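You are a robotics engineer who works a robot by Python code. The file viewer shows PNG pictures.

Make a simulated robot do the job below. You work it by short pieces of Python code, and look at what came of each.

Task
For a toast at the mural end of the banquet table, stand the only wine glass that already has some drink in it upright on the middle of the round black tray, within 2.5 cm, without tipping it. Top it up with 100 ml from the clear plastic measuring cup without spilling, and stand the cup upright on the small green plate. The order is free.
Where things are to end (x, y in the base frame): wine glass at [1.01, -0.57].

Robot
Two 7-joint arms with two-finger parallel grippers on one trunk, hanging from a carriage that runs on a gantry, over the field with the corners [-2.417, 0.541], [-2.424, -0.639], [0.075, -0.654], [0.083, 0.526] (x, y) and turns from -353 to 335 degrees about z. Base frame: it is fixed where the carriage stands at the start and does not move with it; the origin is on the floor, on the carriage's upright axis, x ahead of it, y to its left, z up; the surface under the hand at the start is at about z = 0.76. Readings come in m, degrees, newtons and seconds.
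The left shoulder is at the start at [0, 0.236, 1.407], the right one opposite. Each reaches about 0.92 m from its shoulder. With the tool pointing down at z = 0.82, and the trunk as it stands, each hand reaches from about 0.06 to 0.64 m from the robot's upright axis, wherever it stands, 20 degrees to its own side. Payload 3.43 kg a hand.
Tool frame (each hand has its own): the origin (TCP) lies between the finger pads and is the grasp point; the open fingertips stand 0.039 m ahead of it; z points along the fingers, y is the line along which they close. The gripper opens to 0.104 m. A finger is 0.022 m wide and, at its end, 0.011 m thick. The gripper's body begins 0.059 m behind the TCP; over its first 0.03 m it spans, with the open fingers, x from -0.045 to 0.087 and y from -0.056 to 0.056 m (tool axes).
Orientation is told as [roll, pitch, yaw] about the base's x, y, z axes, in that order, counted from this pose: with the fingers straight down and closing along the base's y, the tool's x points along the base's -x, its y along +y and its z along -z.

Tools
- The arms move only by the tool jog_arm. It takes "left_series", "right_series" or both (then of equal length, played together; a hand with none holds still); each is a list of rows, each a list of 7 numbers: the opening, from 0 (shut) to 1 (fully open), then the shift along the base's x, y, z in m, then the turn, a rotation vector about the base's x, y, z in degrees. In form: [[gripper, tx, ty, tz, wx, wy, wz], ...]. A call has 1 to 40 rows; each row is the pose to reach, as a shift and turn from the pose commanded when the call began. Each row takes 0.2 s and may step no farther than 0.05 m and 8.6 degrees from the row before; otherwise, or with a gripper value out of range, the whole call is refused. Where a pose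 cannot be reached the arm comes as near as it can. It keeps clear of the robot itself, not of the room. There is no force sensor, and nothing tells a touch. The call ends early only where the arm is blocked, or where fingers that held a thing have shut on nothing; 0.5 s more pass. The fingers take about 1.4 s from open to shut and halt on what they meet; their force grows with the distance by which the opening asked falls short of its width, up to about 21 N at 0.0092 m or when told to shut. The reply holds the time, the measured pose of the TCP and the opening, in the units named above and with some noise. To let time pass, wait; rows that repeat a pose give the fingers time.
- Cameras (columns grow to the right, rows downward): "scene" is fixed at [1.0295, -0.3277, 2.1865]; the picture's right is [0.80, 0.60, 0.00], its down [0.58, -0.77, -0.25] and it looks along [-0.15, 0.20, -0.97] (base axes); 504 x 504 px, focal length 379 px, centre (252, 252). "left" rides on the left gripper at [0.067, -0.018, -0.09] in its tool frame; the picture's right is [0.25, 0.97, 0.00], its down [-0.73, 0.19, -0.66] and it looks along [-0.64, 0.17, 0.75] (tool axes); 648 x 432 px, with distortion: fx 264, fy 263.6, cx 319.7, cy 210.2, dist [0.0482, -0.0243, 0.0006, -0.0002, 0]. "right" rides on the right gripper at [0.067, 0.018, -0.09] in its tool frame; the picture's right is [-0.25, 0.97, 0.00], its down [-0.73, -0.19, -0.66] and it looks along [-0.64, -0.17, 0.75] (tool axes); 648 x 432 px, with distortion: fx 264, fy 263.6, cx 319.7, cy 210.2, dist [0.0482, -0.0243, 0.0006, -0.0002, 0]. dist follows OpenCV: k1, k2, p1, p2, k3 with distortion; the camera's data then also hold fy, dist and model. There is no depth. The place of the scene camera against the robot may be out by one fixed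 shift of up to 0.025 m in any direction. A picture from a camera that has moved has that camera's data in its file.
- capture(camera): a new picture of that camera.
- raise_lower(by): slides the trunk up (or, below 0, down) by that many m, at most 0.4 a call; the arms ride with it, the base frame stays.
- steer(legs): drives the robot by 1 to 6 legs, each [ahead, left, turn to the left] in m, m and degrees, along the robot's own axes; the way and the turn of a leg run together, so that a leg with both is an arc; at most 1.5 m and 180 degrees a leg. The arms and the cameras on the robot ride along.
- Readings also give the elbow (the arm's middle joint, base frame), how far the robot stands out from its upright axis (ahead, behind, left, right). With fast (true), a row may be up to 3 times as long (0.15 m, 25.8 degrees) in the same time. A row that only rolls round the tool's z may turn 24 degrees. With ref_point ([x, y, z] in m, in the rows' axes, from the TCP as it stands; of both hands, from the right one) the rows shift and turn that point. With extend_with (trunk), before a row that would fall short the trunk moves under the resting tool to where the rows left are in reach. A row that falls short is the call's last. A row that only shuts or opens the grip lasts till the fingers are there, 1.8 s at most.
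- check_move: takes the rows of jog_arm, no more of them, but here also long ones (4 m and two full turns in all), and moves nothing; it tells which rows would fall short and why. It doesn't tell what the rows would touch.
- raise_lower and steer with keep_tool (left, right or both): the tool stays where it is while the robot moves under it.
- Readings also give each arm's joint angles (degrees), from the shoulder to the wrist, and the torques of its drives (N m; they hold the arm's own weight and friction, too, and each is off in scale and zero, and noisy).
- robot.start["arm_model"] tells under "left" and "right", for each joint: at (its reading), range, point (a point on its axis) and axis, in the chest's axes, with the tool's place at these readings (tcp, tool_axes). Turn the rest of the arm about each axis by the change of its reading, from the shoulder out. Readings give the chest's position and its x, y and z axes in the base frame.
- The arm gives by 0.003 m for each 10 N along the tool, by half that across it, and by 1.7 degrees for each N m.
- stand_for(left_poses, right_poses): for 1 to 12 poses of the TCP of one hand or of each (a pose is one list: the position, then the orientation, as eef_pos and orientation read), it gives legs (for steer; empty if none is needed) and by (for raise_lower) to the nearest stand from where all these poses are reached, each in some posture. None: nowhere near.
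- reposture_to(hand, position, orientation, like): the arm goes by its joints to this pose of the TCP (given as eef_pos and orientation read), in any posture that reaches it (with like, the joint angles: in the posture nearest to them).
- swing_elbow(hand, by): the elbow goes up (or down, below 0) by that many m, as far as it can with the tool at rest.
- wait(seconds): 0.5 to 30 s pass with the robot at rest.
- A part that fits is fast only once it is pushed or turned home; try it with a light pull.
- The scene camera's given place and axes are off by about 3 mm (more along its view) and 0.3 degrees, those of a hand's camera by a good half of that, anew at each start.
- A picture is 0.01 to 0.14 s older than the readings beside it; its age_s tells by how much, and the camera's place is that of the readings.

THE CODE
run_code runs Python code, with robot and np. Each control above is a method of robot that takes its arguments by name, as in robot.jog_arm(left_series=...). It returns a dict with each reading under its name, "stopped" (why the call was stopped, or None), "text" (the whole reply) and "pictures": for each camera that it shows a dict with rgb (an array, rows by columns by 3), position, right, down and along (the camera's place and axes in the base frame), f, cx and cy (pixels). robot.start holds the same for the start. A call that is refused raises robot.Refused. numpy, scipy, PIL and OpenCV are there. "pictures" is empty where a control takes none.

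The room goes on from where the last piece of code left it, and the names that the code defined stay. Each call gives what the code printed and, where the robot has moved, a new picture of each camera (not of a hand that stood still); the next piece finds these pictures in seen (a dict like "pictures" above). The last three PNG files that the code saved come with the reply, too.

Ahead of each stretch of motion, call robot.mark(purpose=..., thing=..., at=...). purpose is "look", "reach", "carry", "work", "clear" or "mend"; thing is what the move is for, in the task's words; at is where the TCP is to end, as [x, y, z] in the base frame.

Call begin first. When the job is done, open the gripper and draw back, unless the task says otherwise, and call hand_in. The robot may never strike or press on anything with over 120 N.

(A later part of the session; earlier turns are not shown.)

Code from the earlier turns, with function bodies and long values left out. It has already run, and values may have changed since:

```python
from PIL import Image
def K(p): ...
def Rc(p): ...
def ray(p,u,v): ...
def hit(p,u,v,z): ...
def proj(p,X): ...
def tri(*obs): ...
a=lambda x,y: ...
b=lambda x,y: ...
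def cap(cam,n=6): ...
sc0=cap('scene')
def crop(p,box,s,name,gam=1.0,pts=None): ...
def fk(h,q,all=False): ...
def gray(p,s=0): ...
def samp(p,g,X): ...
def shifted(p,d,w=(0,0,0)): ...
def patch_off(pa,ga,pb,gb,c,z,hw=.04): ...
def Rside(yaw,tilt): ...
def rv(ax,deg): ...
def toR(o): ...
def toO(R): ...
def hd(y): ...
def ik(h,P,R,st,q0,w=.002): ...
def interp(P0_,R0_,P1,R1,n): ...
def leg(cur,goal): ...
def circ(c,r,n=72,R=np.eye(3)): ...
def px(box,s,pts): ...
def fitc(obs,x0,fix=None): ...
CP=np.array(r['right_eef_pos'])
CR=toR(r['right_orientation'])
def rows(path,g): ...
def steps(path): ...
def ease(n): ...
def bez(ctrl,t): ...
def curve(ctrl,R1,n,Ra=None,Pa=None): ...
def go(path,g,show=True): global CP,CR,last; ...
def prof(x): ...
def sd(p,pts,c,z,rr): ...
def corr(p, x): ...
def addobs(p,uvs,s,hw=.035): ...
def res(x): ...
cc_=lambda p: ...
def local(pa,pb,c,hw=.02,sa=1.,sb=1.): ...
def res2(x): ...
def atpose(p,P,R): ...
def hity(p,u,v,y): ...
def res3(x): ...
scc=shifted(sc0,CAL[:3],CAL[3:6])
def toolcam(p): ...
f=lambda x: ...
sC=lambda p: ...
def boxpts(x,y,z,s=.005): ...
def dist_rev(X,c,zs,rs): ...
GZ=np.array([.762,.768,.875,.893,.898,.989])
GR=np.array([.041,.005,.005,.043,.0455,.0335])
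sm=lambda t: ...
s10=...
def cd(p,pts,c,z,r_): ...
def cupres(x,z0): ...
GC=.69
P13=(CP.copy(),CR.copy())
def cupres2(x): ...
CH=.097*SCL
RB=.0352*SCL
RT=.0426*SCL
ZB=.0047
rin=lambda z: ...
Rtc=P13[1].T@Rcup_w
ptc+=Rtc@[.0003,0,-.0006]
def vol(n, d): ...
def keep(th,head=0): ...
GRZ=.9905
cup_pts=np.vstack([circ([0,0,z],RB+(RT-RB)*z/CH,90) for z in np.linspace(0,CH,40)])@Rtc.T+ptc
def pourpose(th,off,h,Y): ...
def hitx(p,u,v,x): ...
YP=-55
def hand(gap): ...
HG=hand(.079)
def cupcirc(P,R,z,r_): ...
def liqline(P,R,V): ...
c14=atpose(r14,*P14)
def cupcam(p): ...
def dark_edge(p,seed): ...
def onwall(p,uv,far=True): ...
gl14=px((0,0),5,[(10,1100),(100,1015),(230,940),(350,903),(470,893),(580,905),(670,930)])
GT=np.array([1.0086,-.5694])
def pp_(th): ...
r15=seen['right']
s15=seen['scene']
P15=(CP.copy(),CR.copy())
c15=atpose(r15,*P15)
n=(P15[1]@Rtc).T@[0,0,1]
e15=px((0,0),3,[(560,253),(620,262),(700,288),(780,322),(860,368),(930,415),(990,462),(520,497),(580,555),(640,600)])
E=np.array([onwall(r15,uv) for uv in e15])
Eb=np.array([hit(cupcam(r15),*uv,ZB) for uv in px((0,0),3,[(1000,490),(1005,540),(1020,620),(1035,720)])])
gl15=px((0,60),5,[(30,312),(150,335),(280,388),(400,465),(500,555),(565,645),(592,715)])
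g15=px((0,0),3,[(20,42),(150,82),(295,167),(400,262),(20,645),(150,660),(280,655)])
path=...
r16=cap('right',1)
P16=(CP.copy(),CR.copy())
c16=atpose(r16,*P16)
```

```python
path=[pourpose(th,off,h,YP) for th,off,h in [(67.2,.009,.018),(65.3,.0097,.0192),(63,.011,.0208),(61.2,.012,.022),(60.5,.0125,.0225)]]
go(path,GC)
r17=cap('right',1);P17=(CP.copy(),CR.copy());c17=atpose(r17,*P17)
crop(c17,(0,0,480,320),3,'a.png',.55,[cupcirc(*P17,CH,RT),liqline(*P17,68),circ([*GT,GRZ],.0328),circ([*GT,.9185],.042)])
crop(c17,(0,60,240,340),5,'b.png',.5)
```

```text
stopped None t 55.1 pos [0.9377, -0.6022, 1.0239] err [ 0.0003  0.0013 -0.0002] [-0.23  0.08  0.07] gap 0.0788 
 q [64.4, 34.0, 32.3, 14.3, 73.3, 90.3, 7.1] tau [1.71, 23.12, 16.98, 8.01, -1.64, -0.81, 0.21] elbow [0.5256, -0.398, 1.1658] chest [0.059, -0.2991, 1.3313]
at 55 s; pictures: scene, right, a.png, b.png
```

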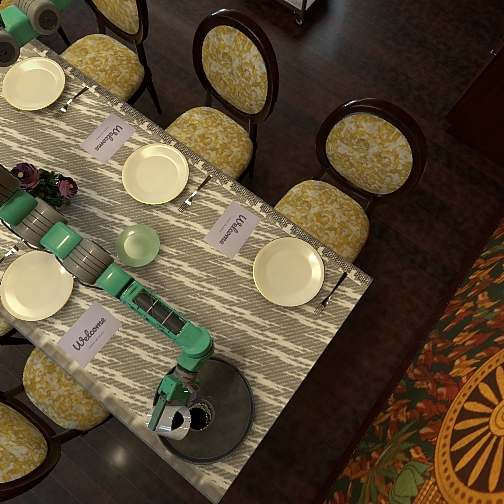

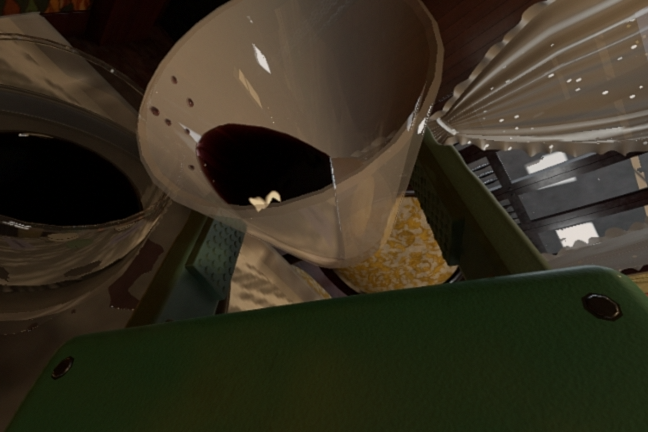

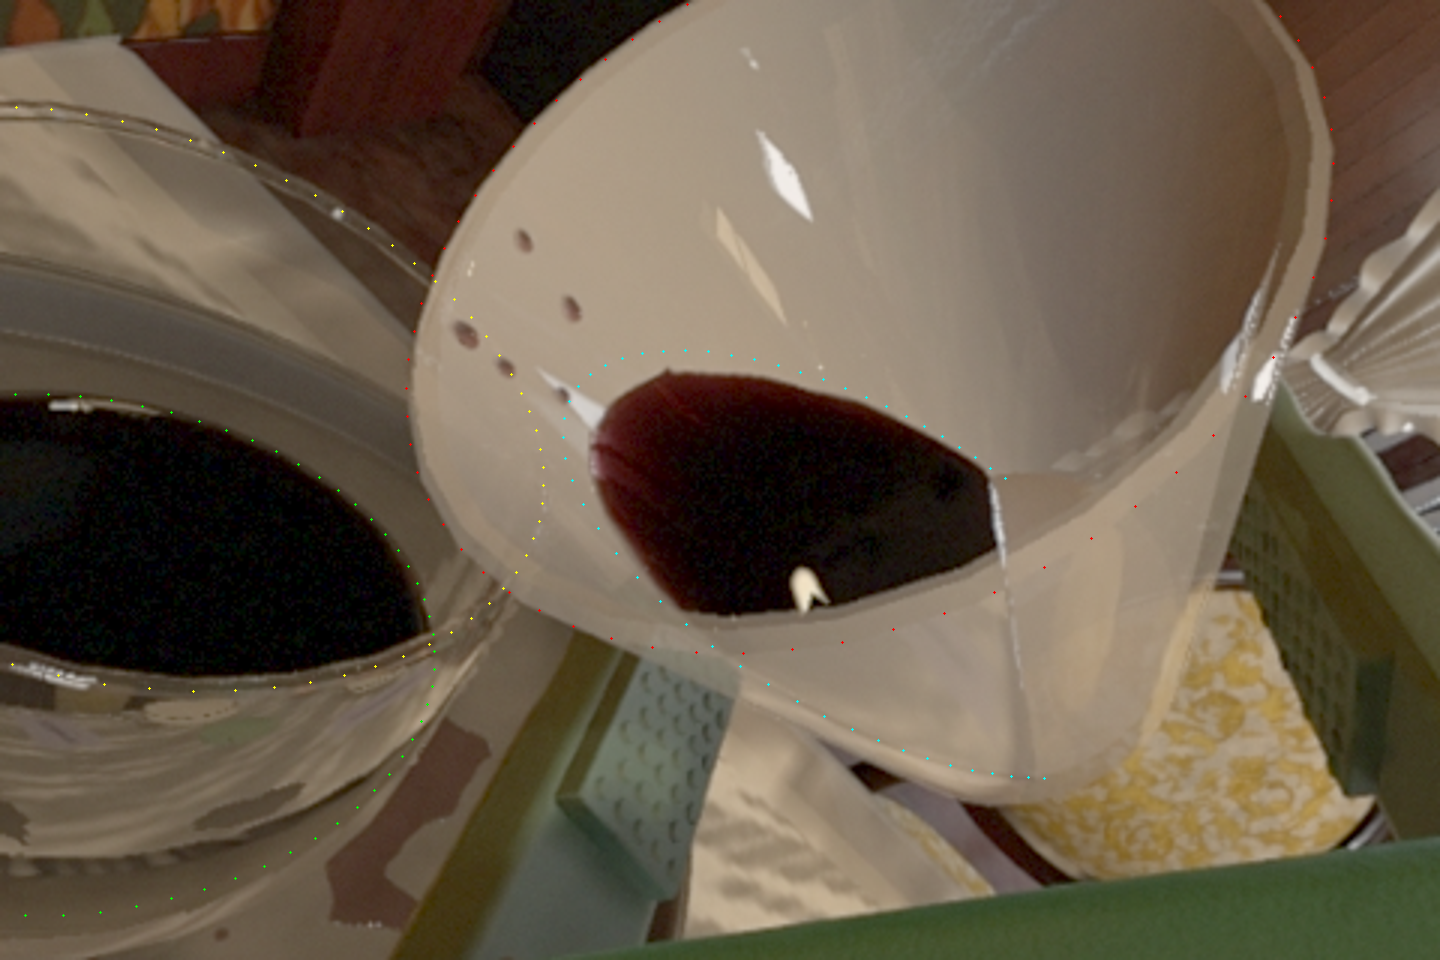

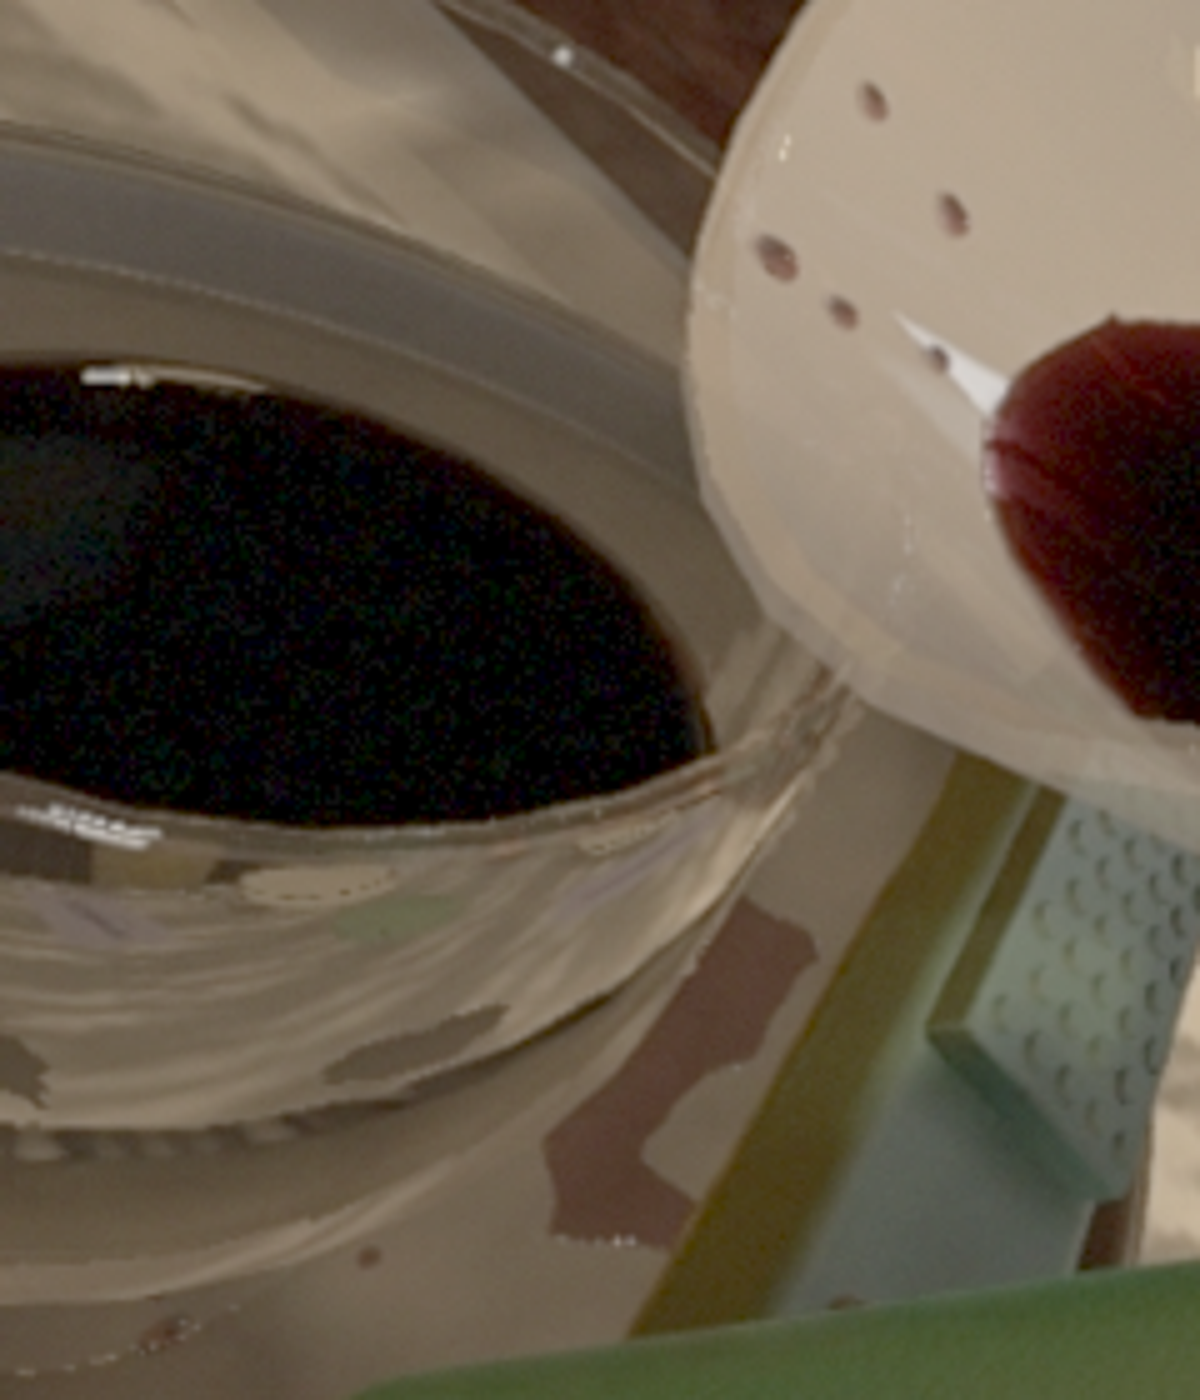

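```python
gl17=px((0,60),5,[(20,360),(150,365),(300,388),(430,438),(540,510),(630,600),(690,690),(712,740)])
for z in [.916,.918,.920]: print(z,np.array(cd(c17,gl17,GT,z,0)))
PLc=np.array([.4397,-.2714]);YQ=-40
def uppose(c,zb,Y,th=0):
    R=rv(hd(Y),-th)@np.array([hd(Y),hd(Y+90),[0,0,1]]).T@Rtc.T;return np.r_[c,zb]-R@ptc,R
print('base z at grasp',(P13[0]+P13[1]@ptc))
Pq,Rq=uppose(PLc,.80,YQ)
ctrl=[CP-.10*hd(YP+90),np.array([.72,-.55,1.0]),Pq+[0.05,0,.13],Pq+[0,0,.06],Pq]
path=[]
for t in ease(36):
    Y=YP+(YQ-YP)*sm((t-.3)/.6);u=np.clip(t/.38,0,1);th=60.5*(1-u)**1.7
    R=uppose(PLc,0,Y,th)[1];P=bez([CP]+ctrl,t);path.append((P,R))
    print(P,round(th,1),round(dist_rev(P+HG@R.T,GT,GZ,GR),4),round(dist_rev(P+cup_pts@R.T,GT,GZ,GR),4))
Pd=uppose(PLc,.764,YQ)[0]
print(steps(path),robot.check_move(right_series=rows(path+[(Pd,Rq),(Pd-.03*hd(YQ)+[0,0,.04],Rq),(Pd-.05*hd(YQ)+[0,0,.12],Rq)],GC))['text'])
q=np.array(last['right_joint angles']);st=(*last['chest position'],64.5)
for P,R in path[5::5]+[(Pd,Rq)]:
    q,e=ik('right',P,R,st,q,.01);print(q.round(0),round(e,1))
```

```text
0.916 [0.0431 0.0432 0.044  0.0436 0.0424 0.0415 0.0417 0.0423]
0.918 [0.0419 0.042  0.0427 0.0424 0.0413 0.0405 0.0409 0.0415]
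0.92 [0.0407 0.0407 0.0414 0.0411 0.0401 0.0394 0.04   0.0408]
base z at grasp [ 0.7684 -0.476   0.7589]
[ 0.9366 -0.604   1.0241] 60.0 0.0084 0.0111
[ 0.9343 -0.6056  1.0241] 58.5 0.0103 0.0131
[ 0.9303 -0.6079  1.024 ] 56.0 0.0133 0.0165
[ 0.9246 -0.6106  1.0239] 52.6 0.0178 0.0214
[ 0.917  -0.6132  1.0236] 48.4 0.0237 0.028
[ 0.9075 -0.6152  1.0231] 43.5 0.0312 0.0363
[ 0.8957 -0.6157  1.0223] 38.1 0.0402 0.0465
[ 0.8817 -0.6143  1.0211] 32.4 0.0504 0.0586
[ 0.8651 -0.6102  1.0195] 26.4 0.0631 0.0727
[ 0.8459 -0.6028  1.0174] 20.6 0.0768 0.0891
[ 0.824  -0.5917  1.0148] 14.9 0.0926 0.1083
[ 0.7995 -0.5768  1.0116] 9.8 0.1131 0.1306
[ 0.7727 -0.5581  1.0077] 5.4 0.1386 0.1566
[ 0.7437 -0.5359  1.0032] 2.0 0.1686 0.1849
[ 0.7132 -0.5106  0.9979] 0.1 0.2026 0.2163
[ 0.6817 -0.4832  0.9919] 0.0 0.2395 0.2514
[ 0.6499 -0.4545  0.9851] 0.0 0.2782 0.2882
[ 0.6185 -0.4255  0.9775] 0.0 0.3176 0.3256
[ 0.5883 -0.3974  0.9693] 0.0 0.3562 0.3627
[ 0.5601 -0.3709  0.9604] 0.0 0.3928 0.398
[ 0.5343 -0.3469  0.9509] 0.0 0.4265 0.4304
[ 0.5114 -0.326   0.9409] 0.0 0.4567 0.459
[ 0.4917 -0.3085  0.9307] 0.0 0.4827 0.4834
[ 0.4752 -0.2945  0.9204] 0.0 0.5044 0.5035
[ 0.462  -0.2837  0.9101] 0.0 0.5218 0.5193
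[ 0.4517 -0.2759  0.9001] 0.0 0.5352 0.5312
[ 0.444  -0.2705  0.8906] 0.0 0.5451 0.5398
[ 0.4385 -0.267   0.8817] 0.0 0.552 0.5456
[ 0.4348 -0.265   0.8736] 0.0 0.5567 0.5493
[ 0.4324 -0.2639  0.8664] 0.0 0.5597 0.5516
[ 0.431  -0.2634  0.8603] 0.0 0.5616 0.5529
[ 0.4303 -0.2632  0.8552] 0.0 0.5628 0.5535
[ 0.43   -0.2631  0.8512] 0.0 0.5634 0.5538
[ 0.4298 -0.2631  0.8483] 0.0 0.5638 0.5539
[ 0.4298 -0.2631  0.8466] 0.0 0.564 0.5539
[ 0.4298 -0.2631  0.8461] 0.0 0.5641 0.5539
(np.float64(0.04338597595795899), np.float64(5.920389781270026)) right hand would fall short: row 39 (row 39: joint 2, 6 at its end (1 is at the shoulder); short by 0.046 m and 0.0 degrees; the last pose is in reach with the trunk moved by 0.05 m; with extend_with the robot looks for a place from which the rows are in reach)
[66. 14. 45. 31. 84. 85. 13.] 0.0
[ 67. -16.  54.  63.  99.  80.  27.] 0.0
[ 50. -48.  51.  96.  93.  88.  46.] 0.0
[  8. -63.  51. 100.  72. 126.  53.] 0.0
[-18. -61.  59.  83.  59. 154.  50.] 0.0
[-23. -55.  55.  76.  60. 157.  54.] 0.0
[-24. -53.  52.  75.  62. 155.  57.] 0.0
[-24. -46.  45.  72.  68. 149.  65.] 0.0
at 56 s; pictures: scene
```

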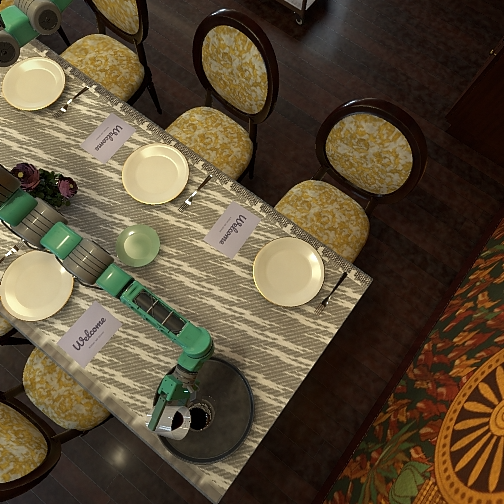

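```python
Pq,Rq=uppose(PLc,.787,YQ)
ctrl=[CP-.10*hd(YP+90),np.array([.72,-.55,1.0]),Pq+[0.06,0,.13],Pq+[0,0,.06],Pq]
path=[]
for t in ease(40):
    Y=YP+(YQ-YP)*sm((t-.3)/.6);u=np.clip(t/.38,0,1);th=60.5*(1-u)**1.7
    path.append((bez([CP]+ctrl,t),uppose(PLc,0,Y,th)[1]))
ck=robot.check_move(right_series=rows(path,GC))['text'];print(steps(path),ck)
if 'every row' in ck:
    robot.mark(purpose='carry',thing='clear plastic measuring cup',at=Pd.tolist())
    go(path,GC)
    r18=cap('right',4);P18=(CP.copy(),CR.copy());c18=atpose(r18,*P18);s18=cap('scene',4)
    crop(c18,(0,0,648,340),2,'a.png',.55,[cupcirc(*P18,CH,RT),liqline(*P18,65),circ([*PLc,.7766],.0854),cupcirc(*P18,0,RB),circ([*PLc,.764],.054)])
    crop(sC(s18),(140,345,270,475),9,'b.png',.55)
```

```text
(np.float64(0.03903445832302132), np.float64(5.332812953175118)) every row is in reach
stopped None t 63.8 pos [0.4306, -0.2623, 0.8327] err [ 0.0008  0.0008 -0.0004] [ 0.19 -0.03  0.06] gap 0.0788 
 q [-23.5, -49.8, 48.3, 75.9, 63.0, 153.6, 58.2] tau [1.94, 2.56, 9.3, 6.45, -1.1, -1.0, 0.2] elbow [0.2673, -0.4887, 1.0621] chest [0.0587, -0.2996, 1.3272]
at 64 s; pictures: scene, right, a.png, b.png
```

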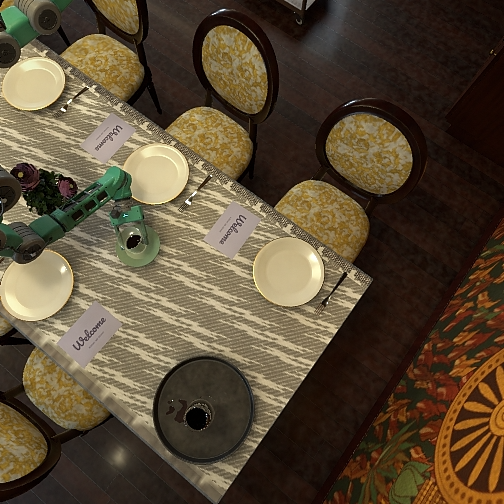

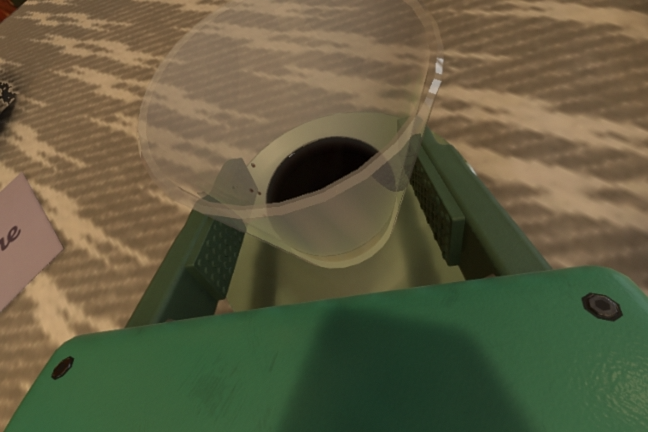

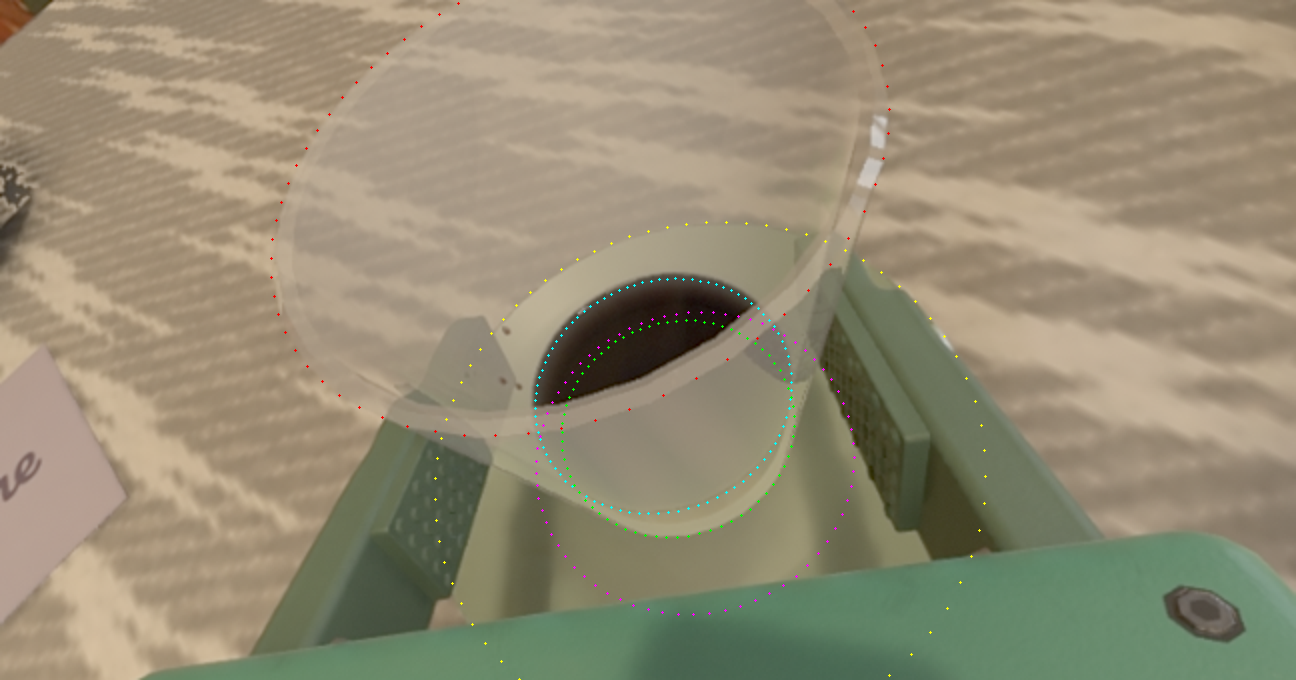

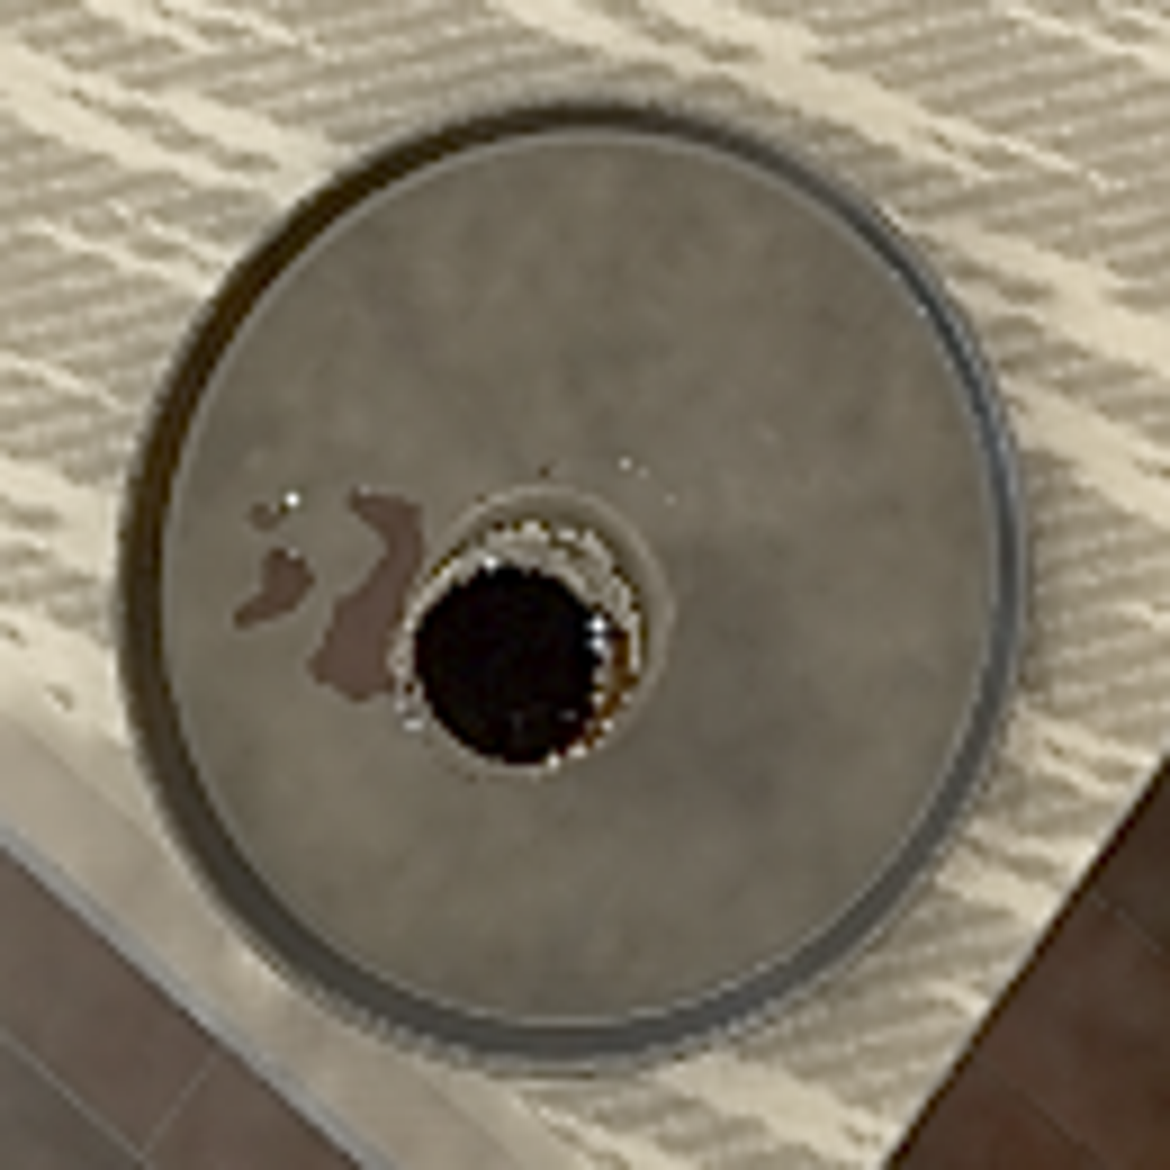

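```python
pin=px((108,218),16,[(256,430),(280,355),(330,300),(410,258),(500,242),(580,250),(640,282),(707,410),(480,658),(400,645),(335,608),(275,530)])
print(fitc([(scc,pin)],[*PLc,.765,.054],lambda x:(x[:2]-PLc)*10))
e18=px((0,0),2,[(534,400),(542,360),(570,315),(610,286),(660,273),(710,277),(750,298)])
E=np.array([onwall(r18,uv) for uv in e18]);print(E[:,2],[round(vol([0,.02,1],e[2]),1) for e in E])
A=s18['rgb'];m=(A[:,:,0]/(A[:,:,1]+1)-s10['rgb'][:,:,0]/(s10['rgb'][:,:,1]+1))>.12
mm=m[395:426,162:186];print(mm.sum(),'px', mm.sum()*np.linalg.norm(np.cross(hit(scc,181,410,.763)-hit(scc,180,410,.763),hit(scc,180,411,.763)-hit(scc,180,410,.763)))*1e4,'cm2')
```

```text
(array([ 0.4397, -0.2714,  0.7719,  0.0529]), np.float64(0.00117777446180754))
[0.024  0.0248 0.0259 0.0263 0.0258 0.0257 0.0249] [np.float64(67.9), np.float64(70.9), np.float64(75.1), np.float64(76.4), np.float64(74.7), np.float64(74.3), np.float64(71.4)]
194 px 21.78421037218085 cm2
at 64 s; pictures: none, as the robot has not moved
```

```python
go(curve([uppose(PLc,.767,YQ)[0]],Rq,7),GC)
r19=cap('right',2);crop(r19,(130,60,520,330),3,'a.png',.7)
```

```text
stopped None t 65.6 pos [0.4303, -0.2628, 0.8134] err [0.0005 0.0003 0.0003] [ 0.13 -0.11  0.06] gap 0.0788 
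 q [-23.5, -46.3, 44.2, 74.6, 66.4, 150.5, 62.6] tau [1.79, 1.75, 9.0, 5.96, -0.99, -0.82, 0.28] elbow [0.2679, -0.4872, 1.0525] chest [0.0588, -0.2996, 1.3272]
at 66 s; pictures: scene, right, a.png
```

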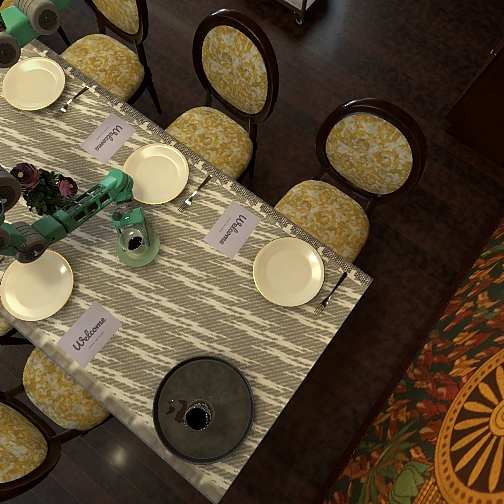

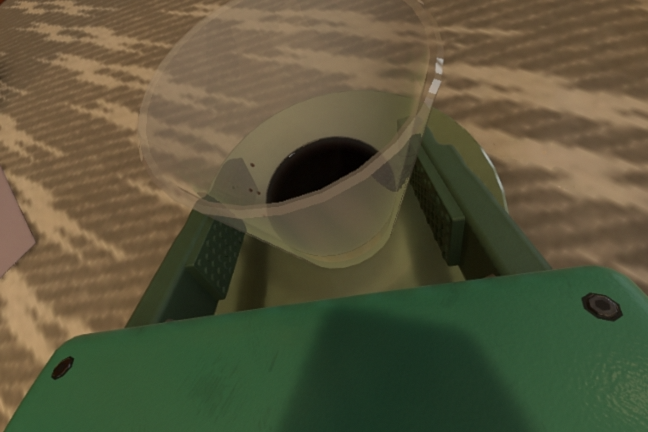

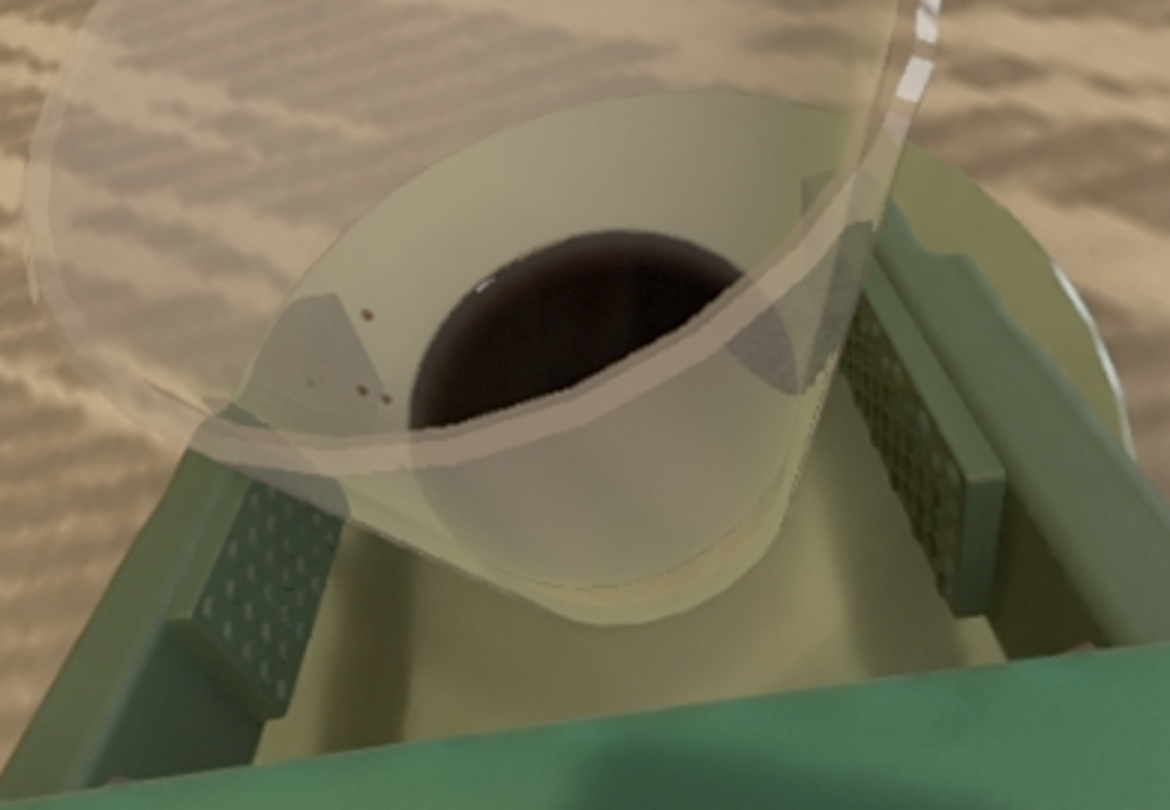

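```python
go(curve([uppose(PLc,.7645,YQ)[0]],Rq,2),GC)
up=CP-.045*hd(YQ)+[0,0,.03]
print(robot.check_move(right_series=rows(curve([up],Rq,5),1))['text'])
H=hand(.104)
for dz in [0,.03,.06,.1]: print(dist_rev(up+[0,0,dz]+H@Rq.T,PLc,[.766,.864],[.0354,.043]))
```

```text
stopped None t 66.1 pos [0.4304, -0.2628, 0.8133] err [0.0006 0.0003 0.0027] [ 0.13 -0.11  0.06] gap 0.0788 
 q [-23.5, -46.1, 44.2, 74.4, 66.2, 150.6, 62.6] tau [1.43, 2.06, 7.87, 4.38, -0.03, -0.32, 0.15] elbow [0.2719, -0.4838, 1.0511] chest [0.0588, -0.2999, 1.3274]
every row is in reach
0.014285926974507724
0.012001594179409176
0.018662073897364007
0.05250000980744085
at 66 s; pictures: scene
```

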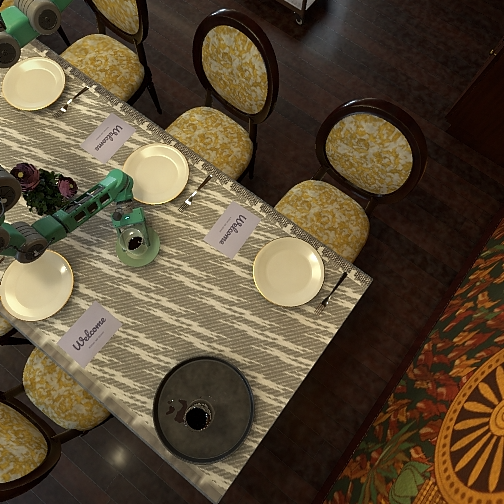

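```python
robot.mark(purpose='clear',thing='clear plastic measuring cup',at=(up+[0,0,.18]).tolist())
go([(CP,CR)],1)
if last['right_finger_gap']>.102:
    go(curve([up],Rq,5),1)
    r20=cap('right',3);crop(r20,(130,0,520,330),3,'c.png',.7)
    r=robot.raise_lower(by=.18);print(r['text'])
    s21=cap('scene',4);r21=cap('right',4)
    Image.fromarray(np.hstack([sc0['rgb'],s21['rgb']]).astype(np.uint8)).resize((1512,756),Image.BICUBIC).save('a.png')
    crop(sC(s21),(100,210,300,480),5,'b.png',.7,[circ([1.01,-.57,GRZ],.033)])
```

```text
stopped None t 67.1 pos [0.43, -0.2632, 0.8101] err [ 0.0002 -0.0001 -0.0005] [-0.   -0.26  0.06] gap 0.104 
 q [-23.5, -45.8, 43.7, 74.1, 66.5, 150.3, 63.1] tau [1.36, 1.94, 8.97, 5.94, -0.9, -0.76, 0.22] elbow [0.2677, -0.4854, 1.0509] chest [0.0588, -0.2996, 1.3271]
stopped None t 68.6 pos [0.3969, -0.234, 0.8408] err [0.0016 0.0002 0.0002] [-0.   -0.26  0.06] gap 0.104 
 q [-30.4, -53.6, 68.3, 56.9, 57.6, 165.0, 55.0] tau [2.34, 3.46, 10.8, 5.93, -0.87, -0.91, 0.21] elbow [0.2787, -0.4548, 1.0869] chest [0.0588, -0.2995, 1.3272]
time: 71.3
left_eef_pos: [-0.0783, 0.4393, 1.3373]
left_orientation: [0.0, -0.1, 64.5]
left_finger_gap: 0.1039
left_joint angles: [18.6, 50.7, 28.4, 38.8, 106.2, 163.4, 87.6]
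left_joint torques: [-1.02, 24.72, 17.39, 9.78, -0.12, -0.04, 0.0]
left_elbow: [-0.1195, 0.0907, 1.4095]
right_eef_pos: [0.3958, -0.2345, 1.02]
right_orientation: [-0.4, 65.2, 139.7]
right_finger_gap: 0.104
right_joint angles: [-30.5, -55.5, 71.6, 55.0, 59.3, 163.6, 56.8]
right_joint torques: [1.81, 2.73, 10.65, 6.15, -1.0, -0.71, 0.11]
right_elbow: [0.2763, -0.451, 1.2669]
trunk travel left (down, up): [-0.521, 0.119]
robot x, y, heading: [0.0595, -0.302, 64.6]
stands out: [0.657, 0.204, 0.507, 0.385]
chest position: [0.0587, -0.299, 1.5048]
chest axes: [[0.43, 0.9028, 0.0], [-0.9028, 0.43, 0.0], [0.0, 0.0, 1.0]]
at 71 s; pictures: scene, right, left, c.png, a.png, b.png
```

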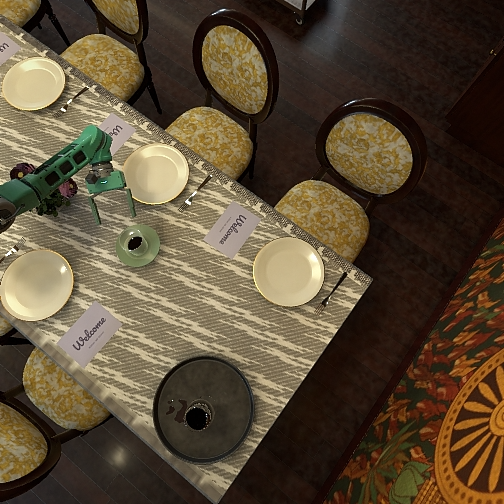

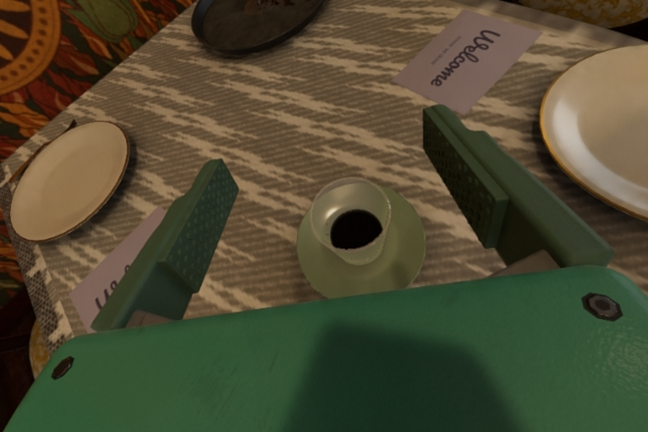

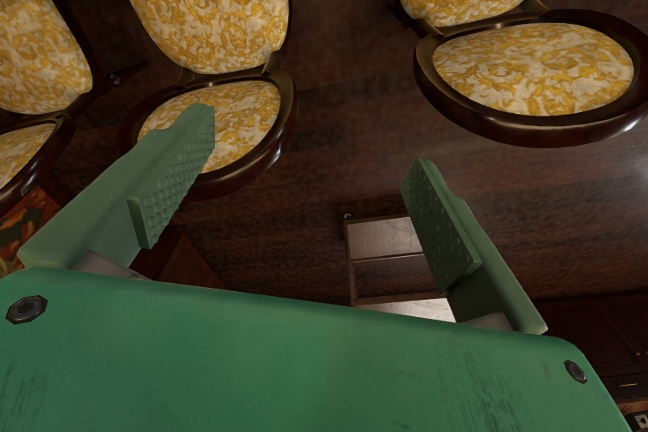

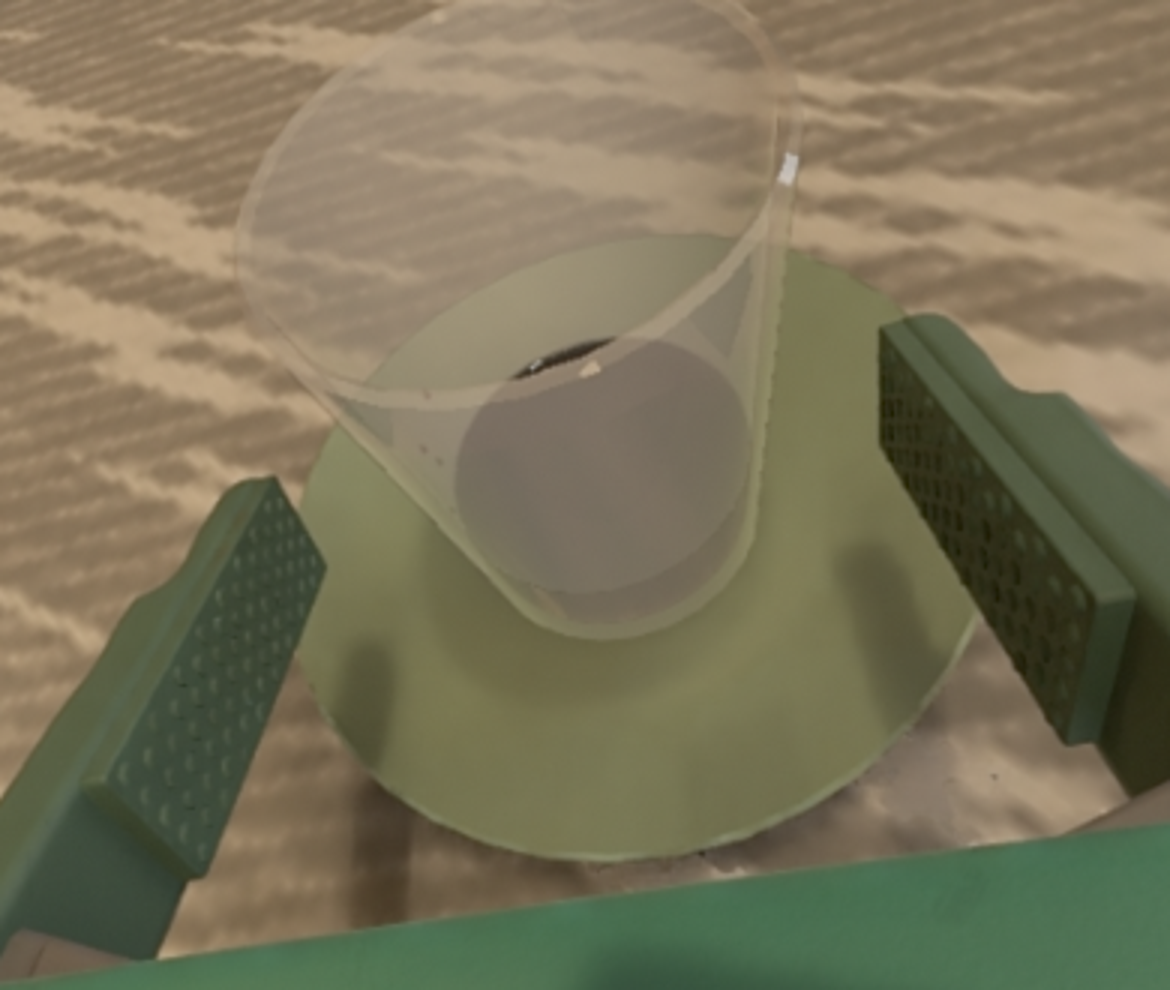

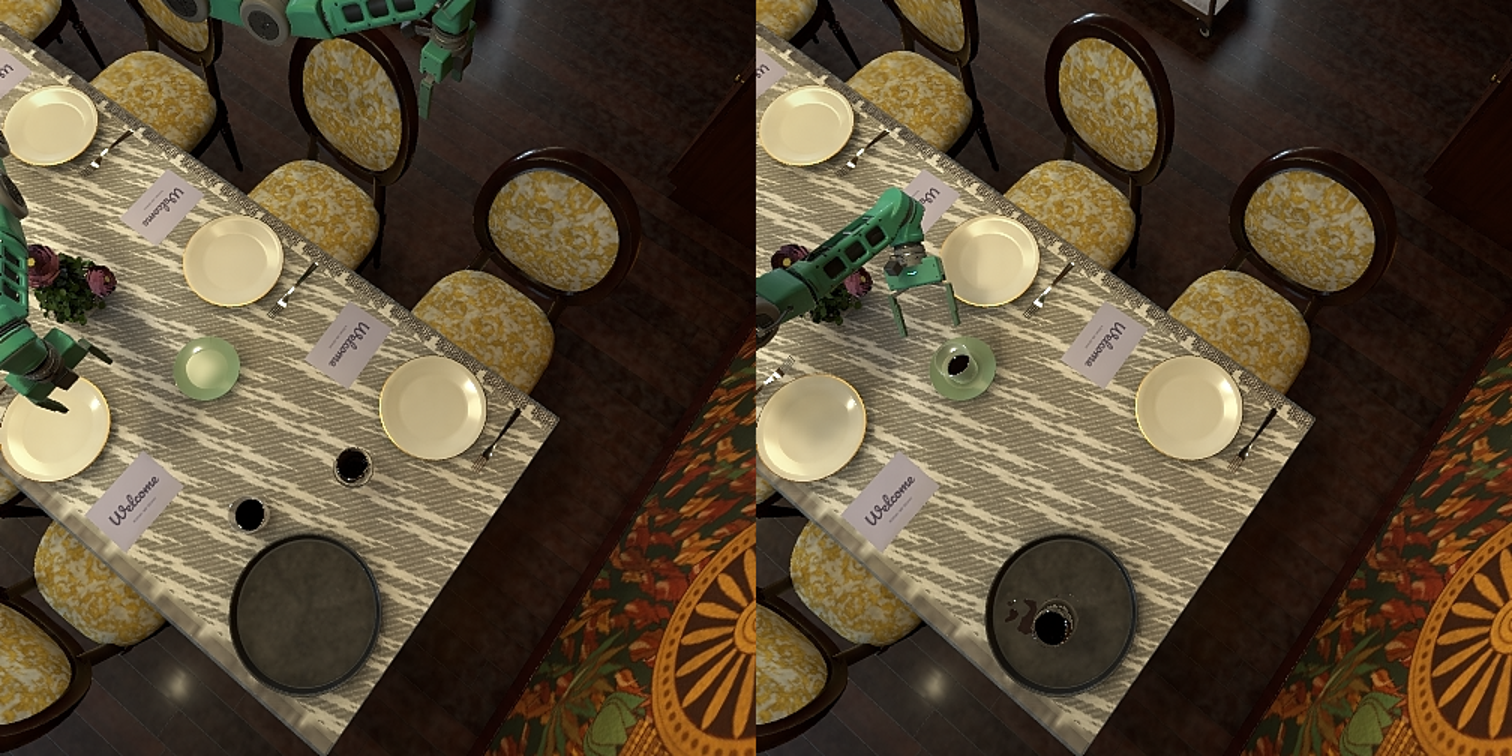

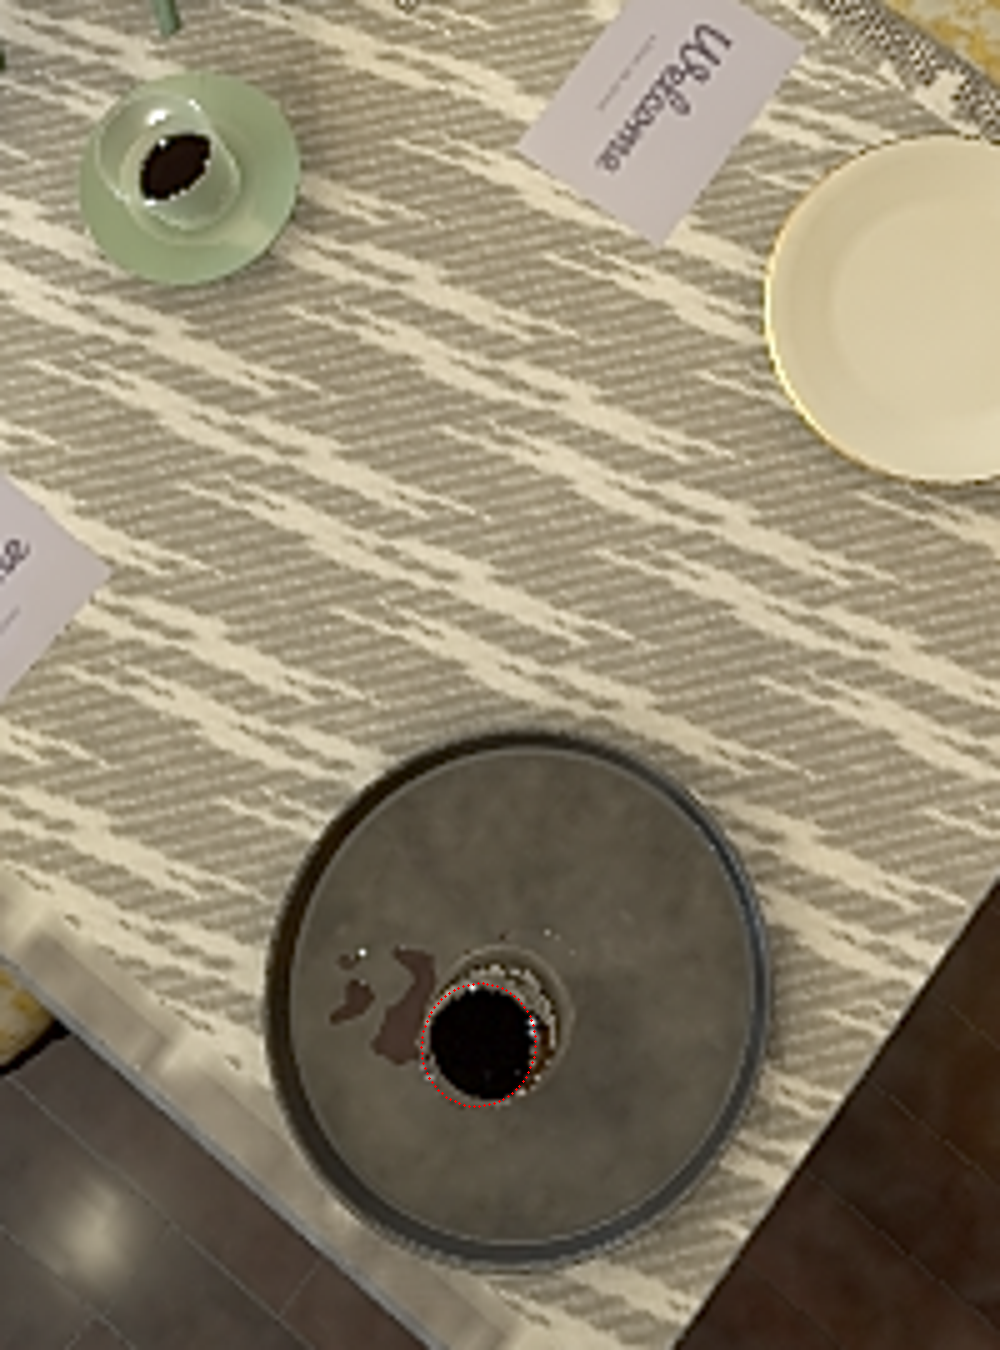

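Request:
hand_in()

```text
Handed in.
```

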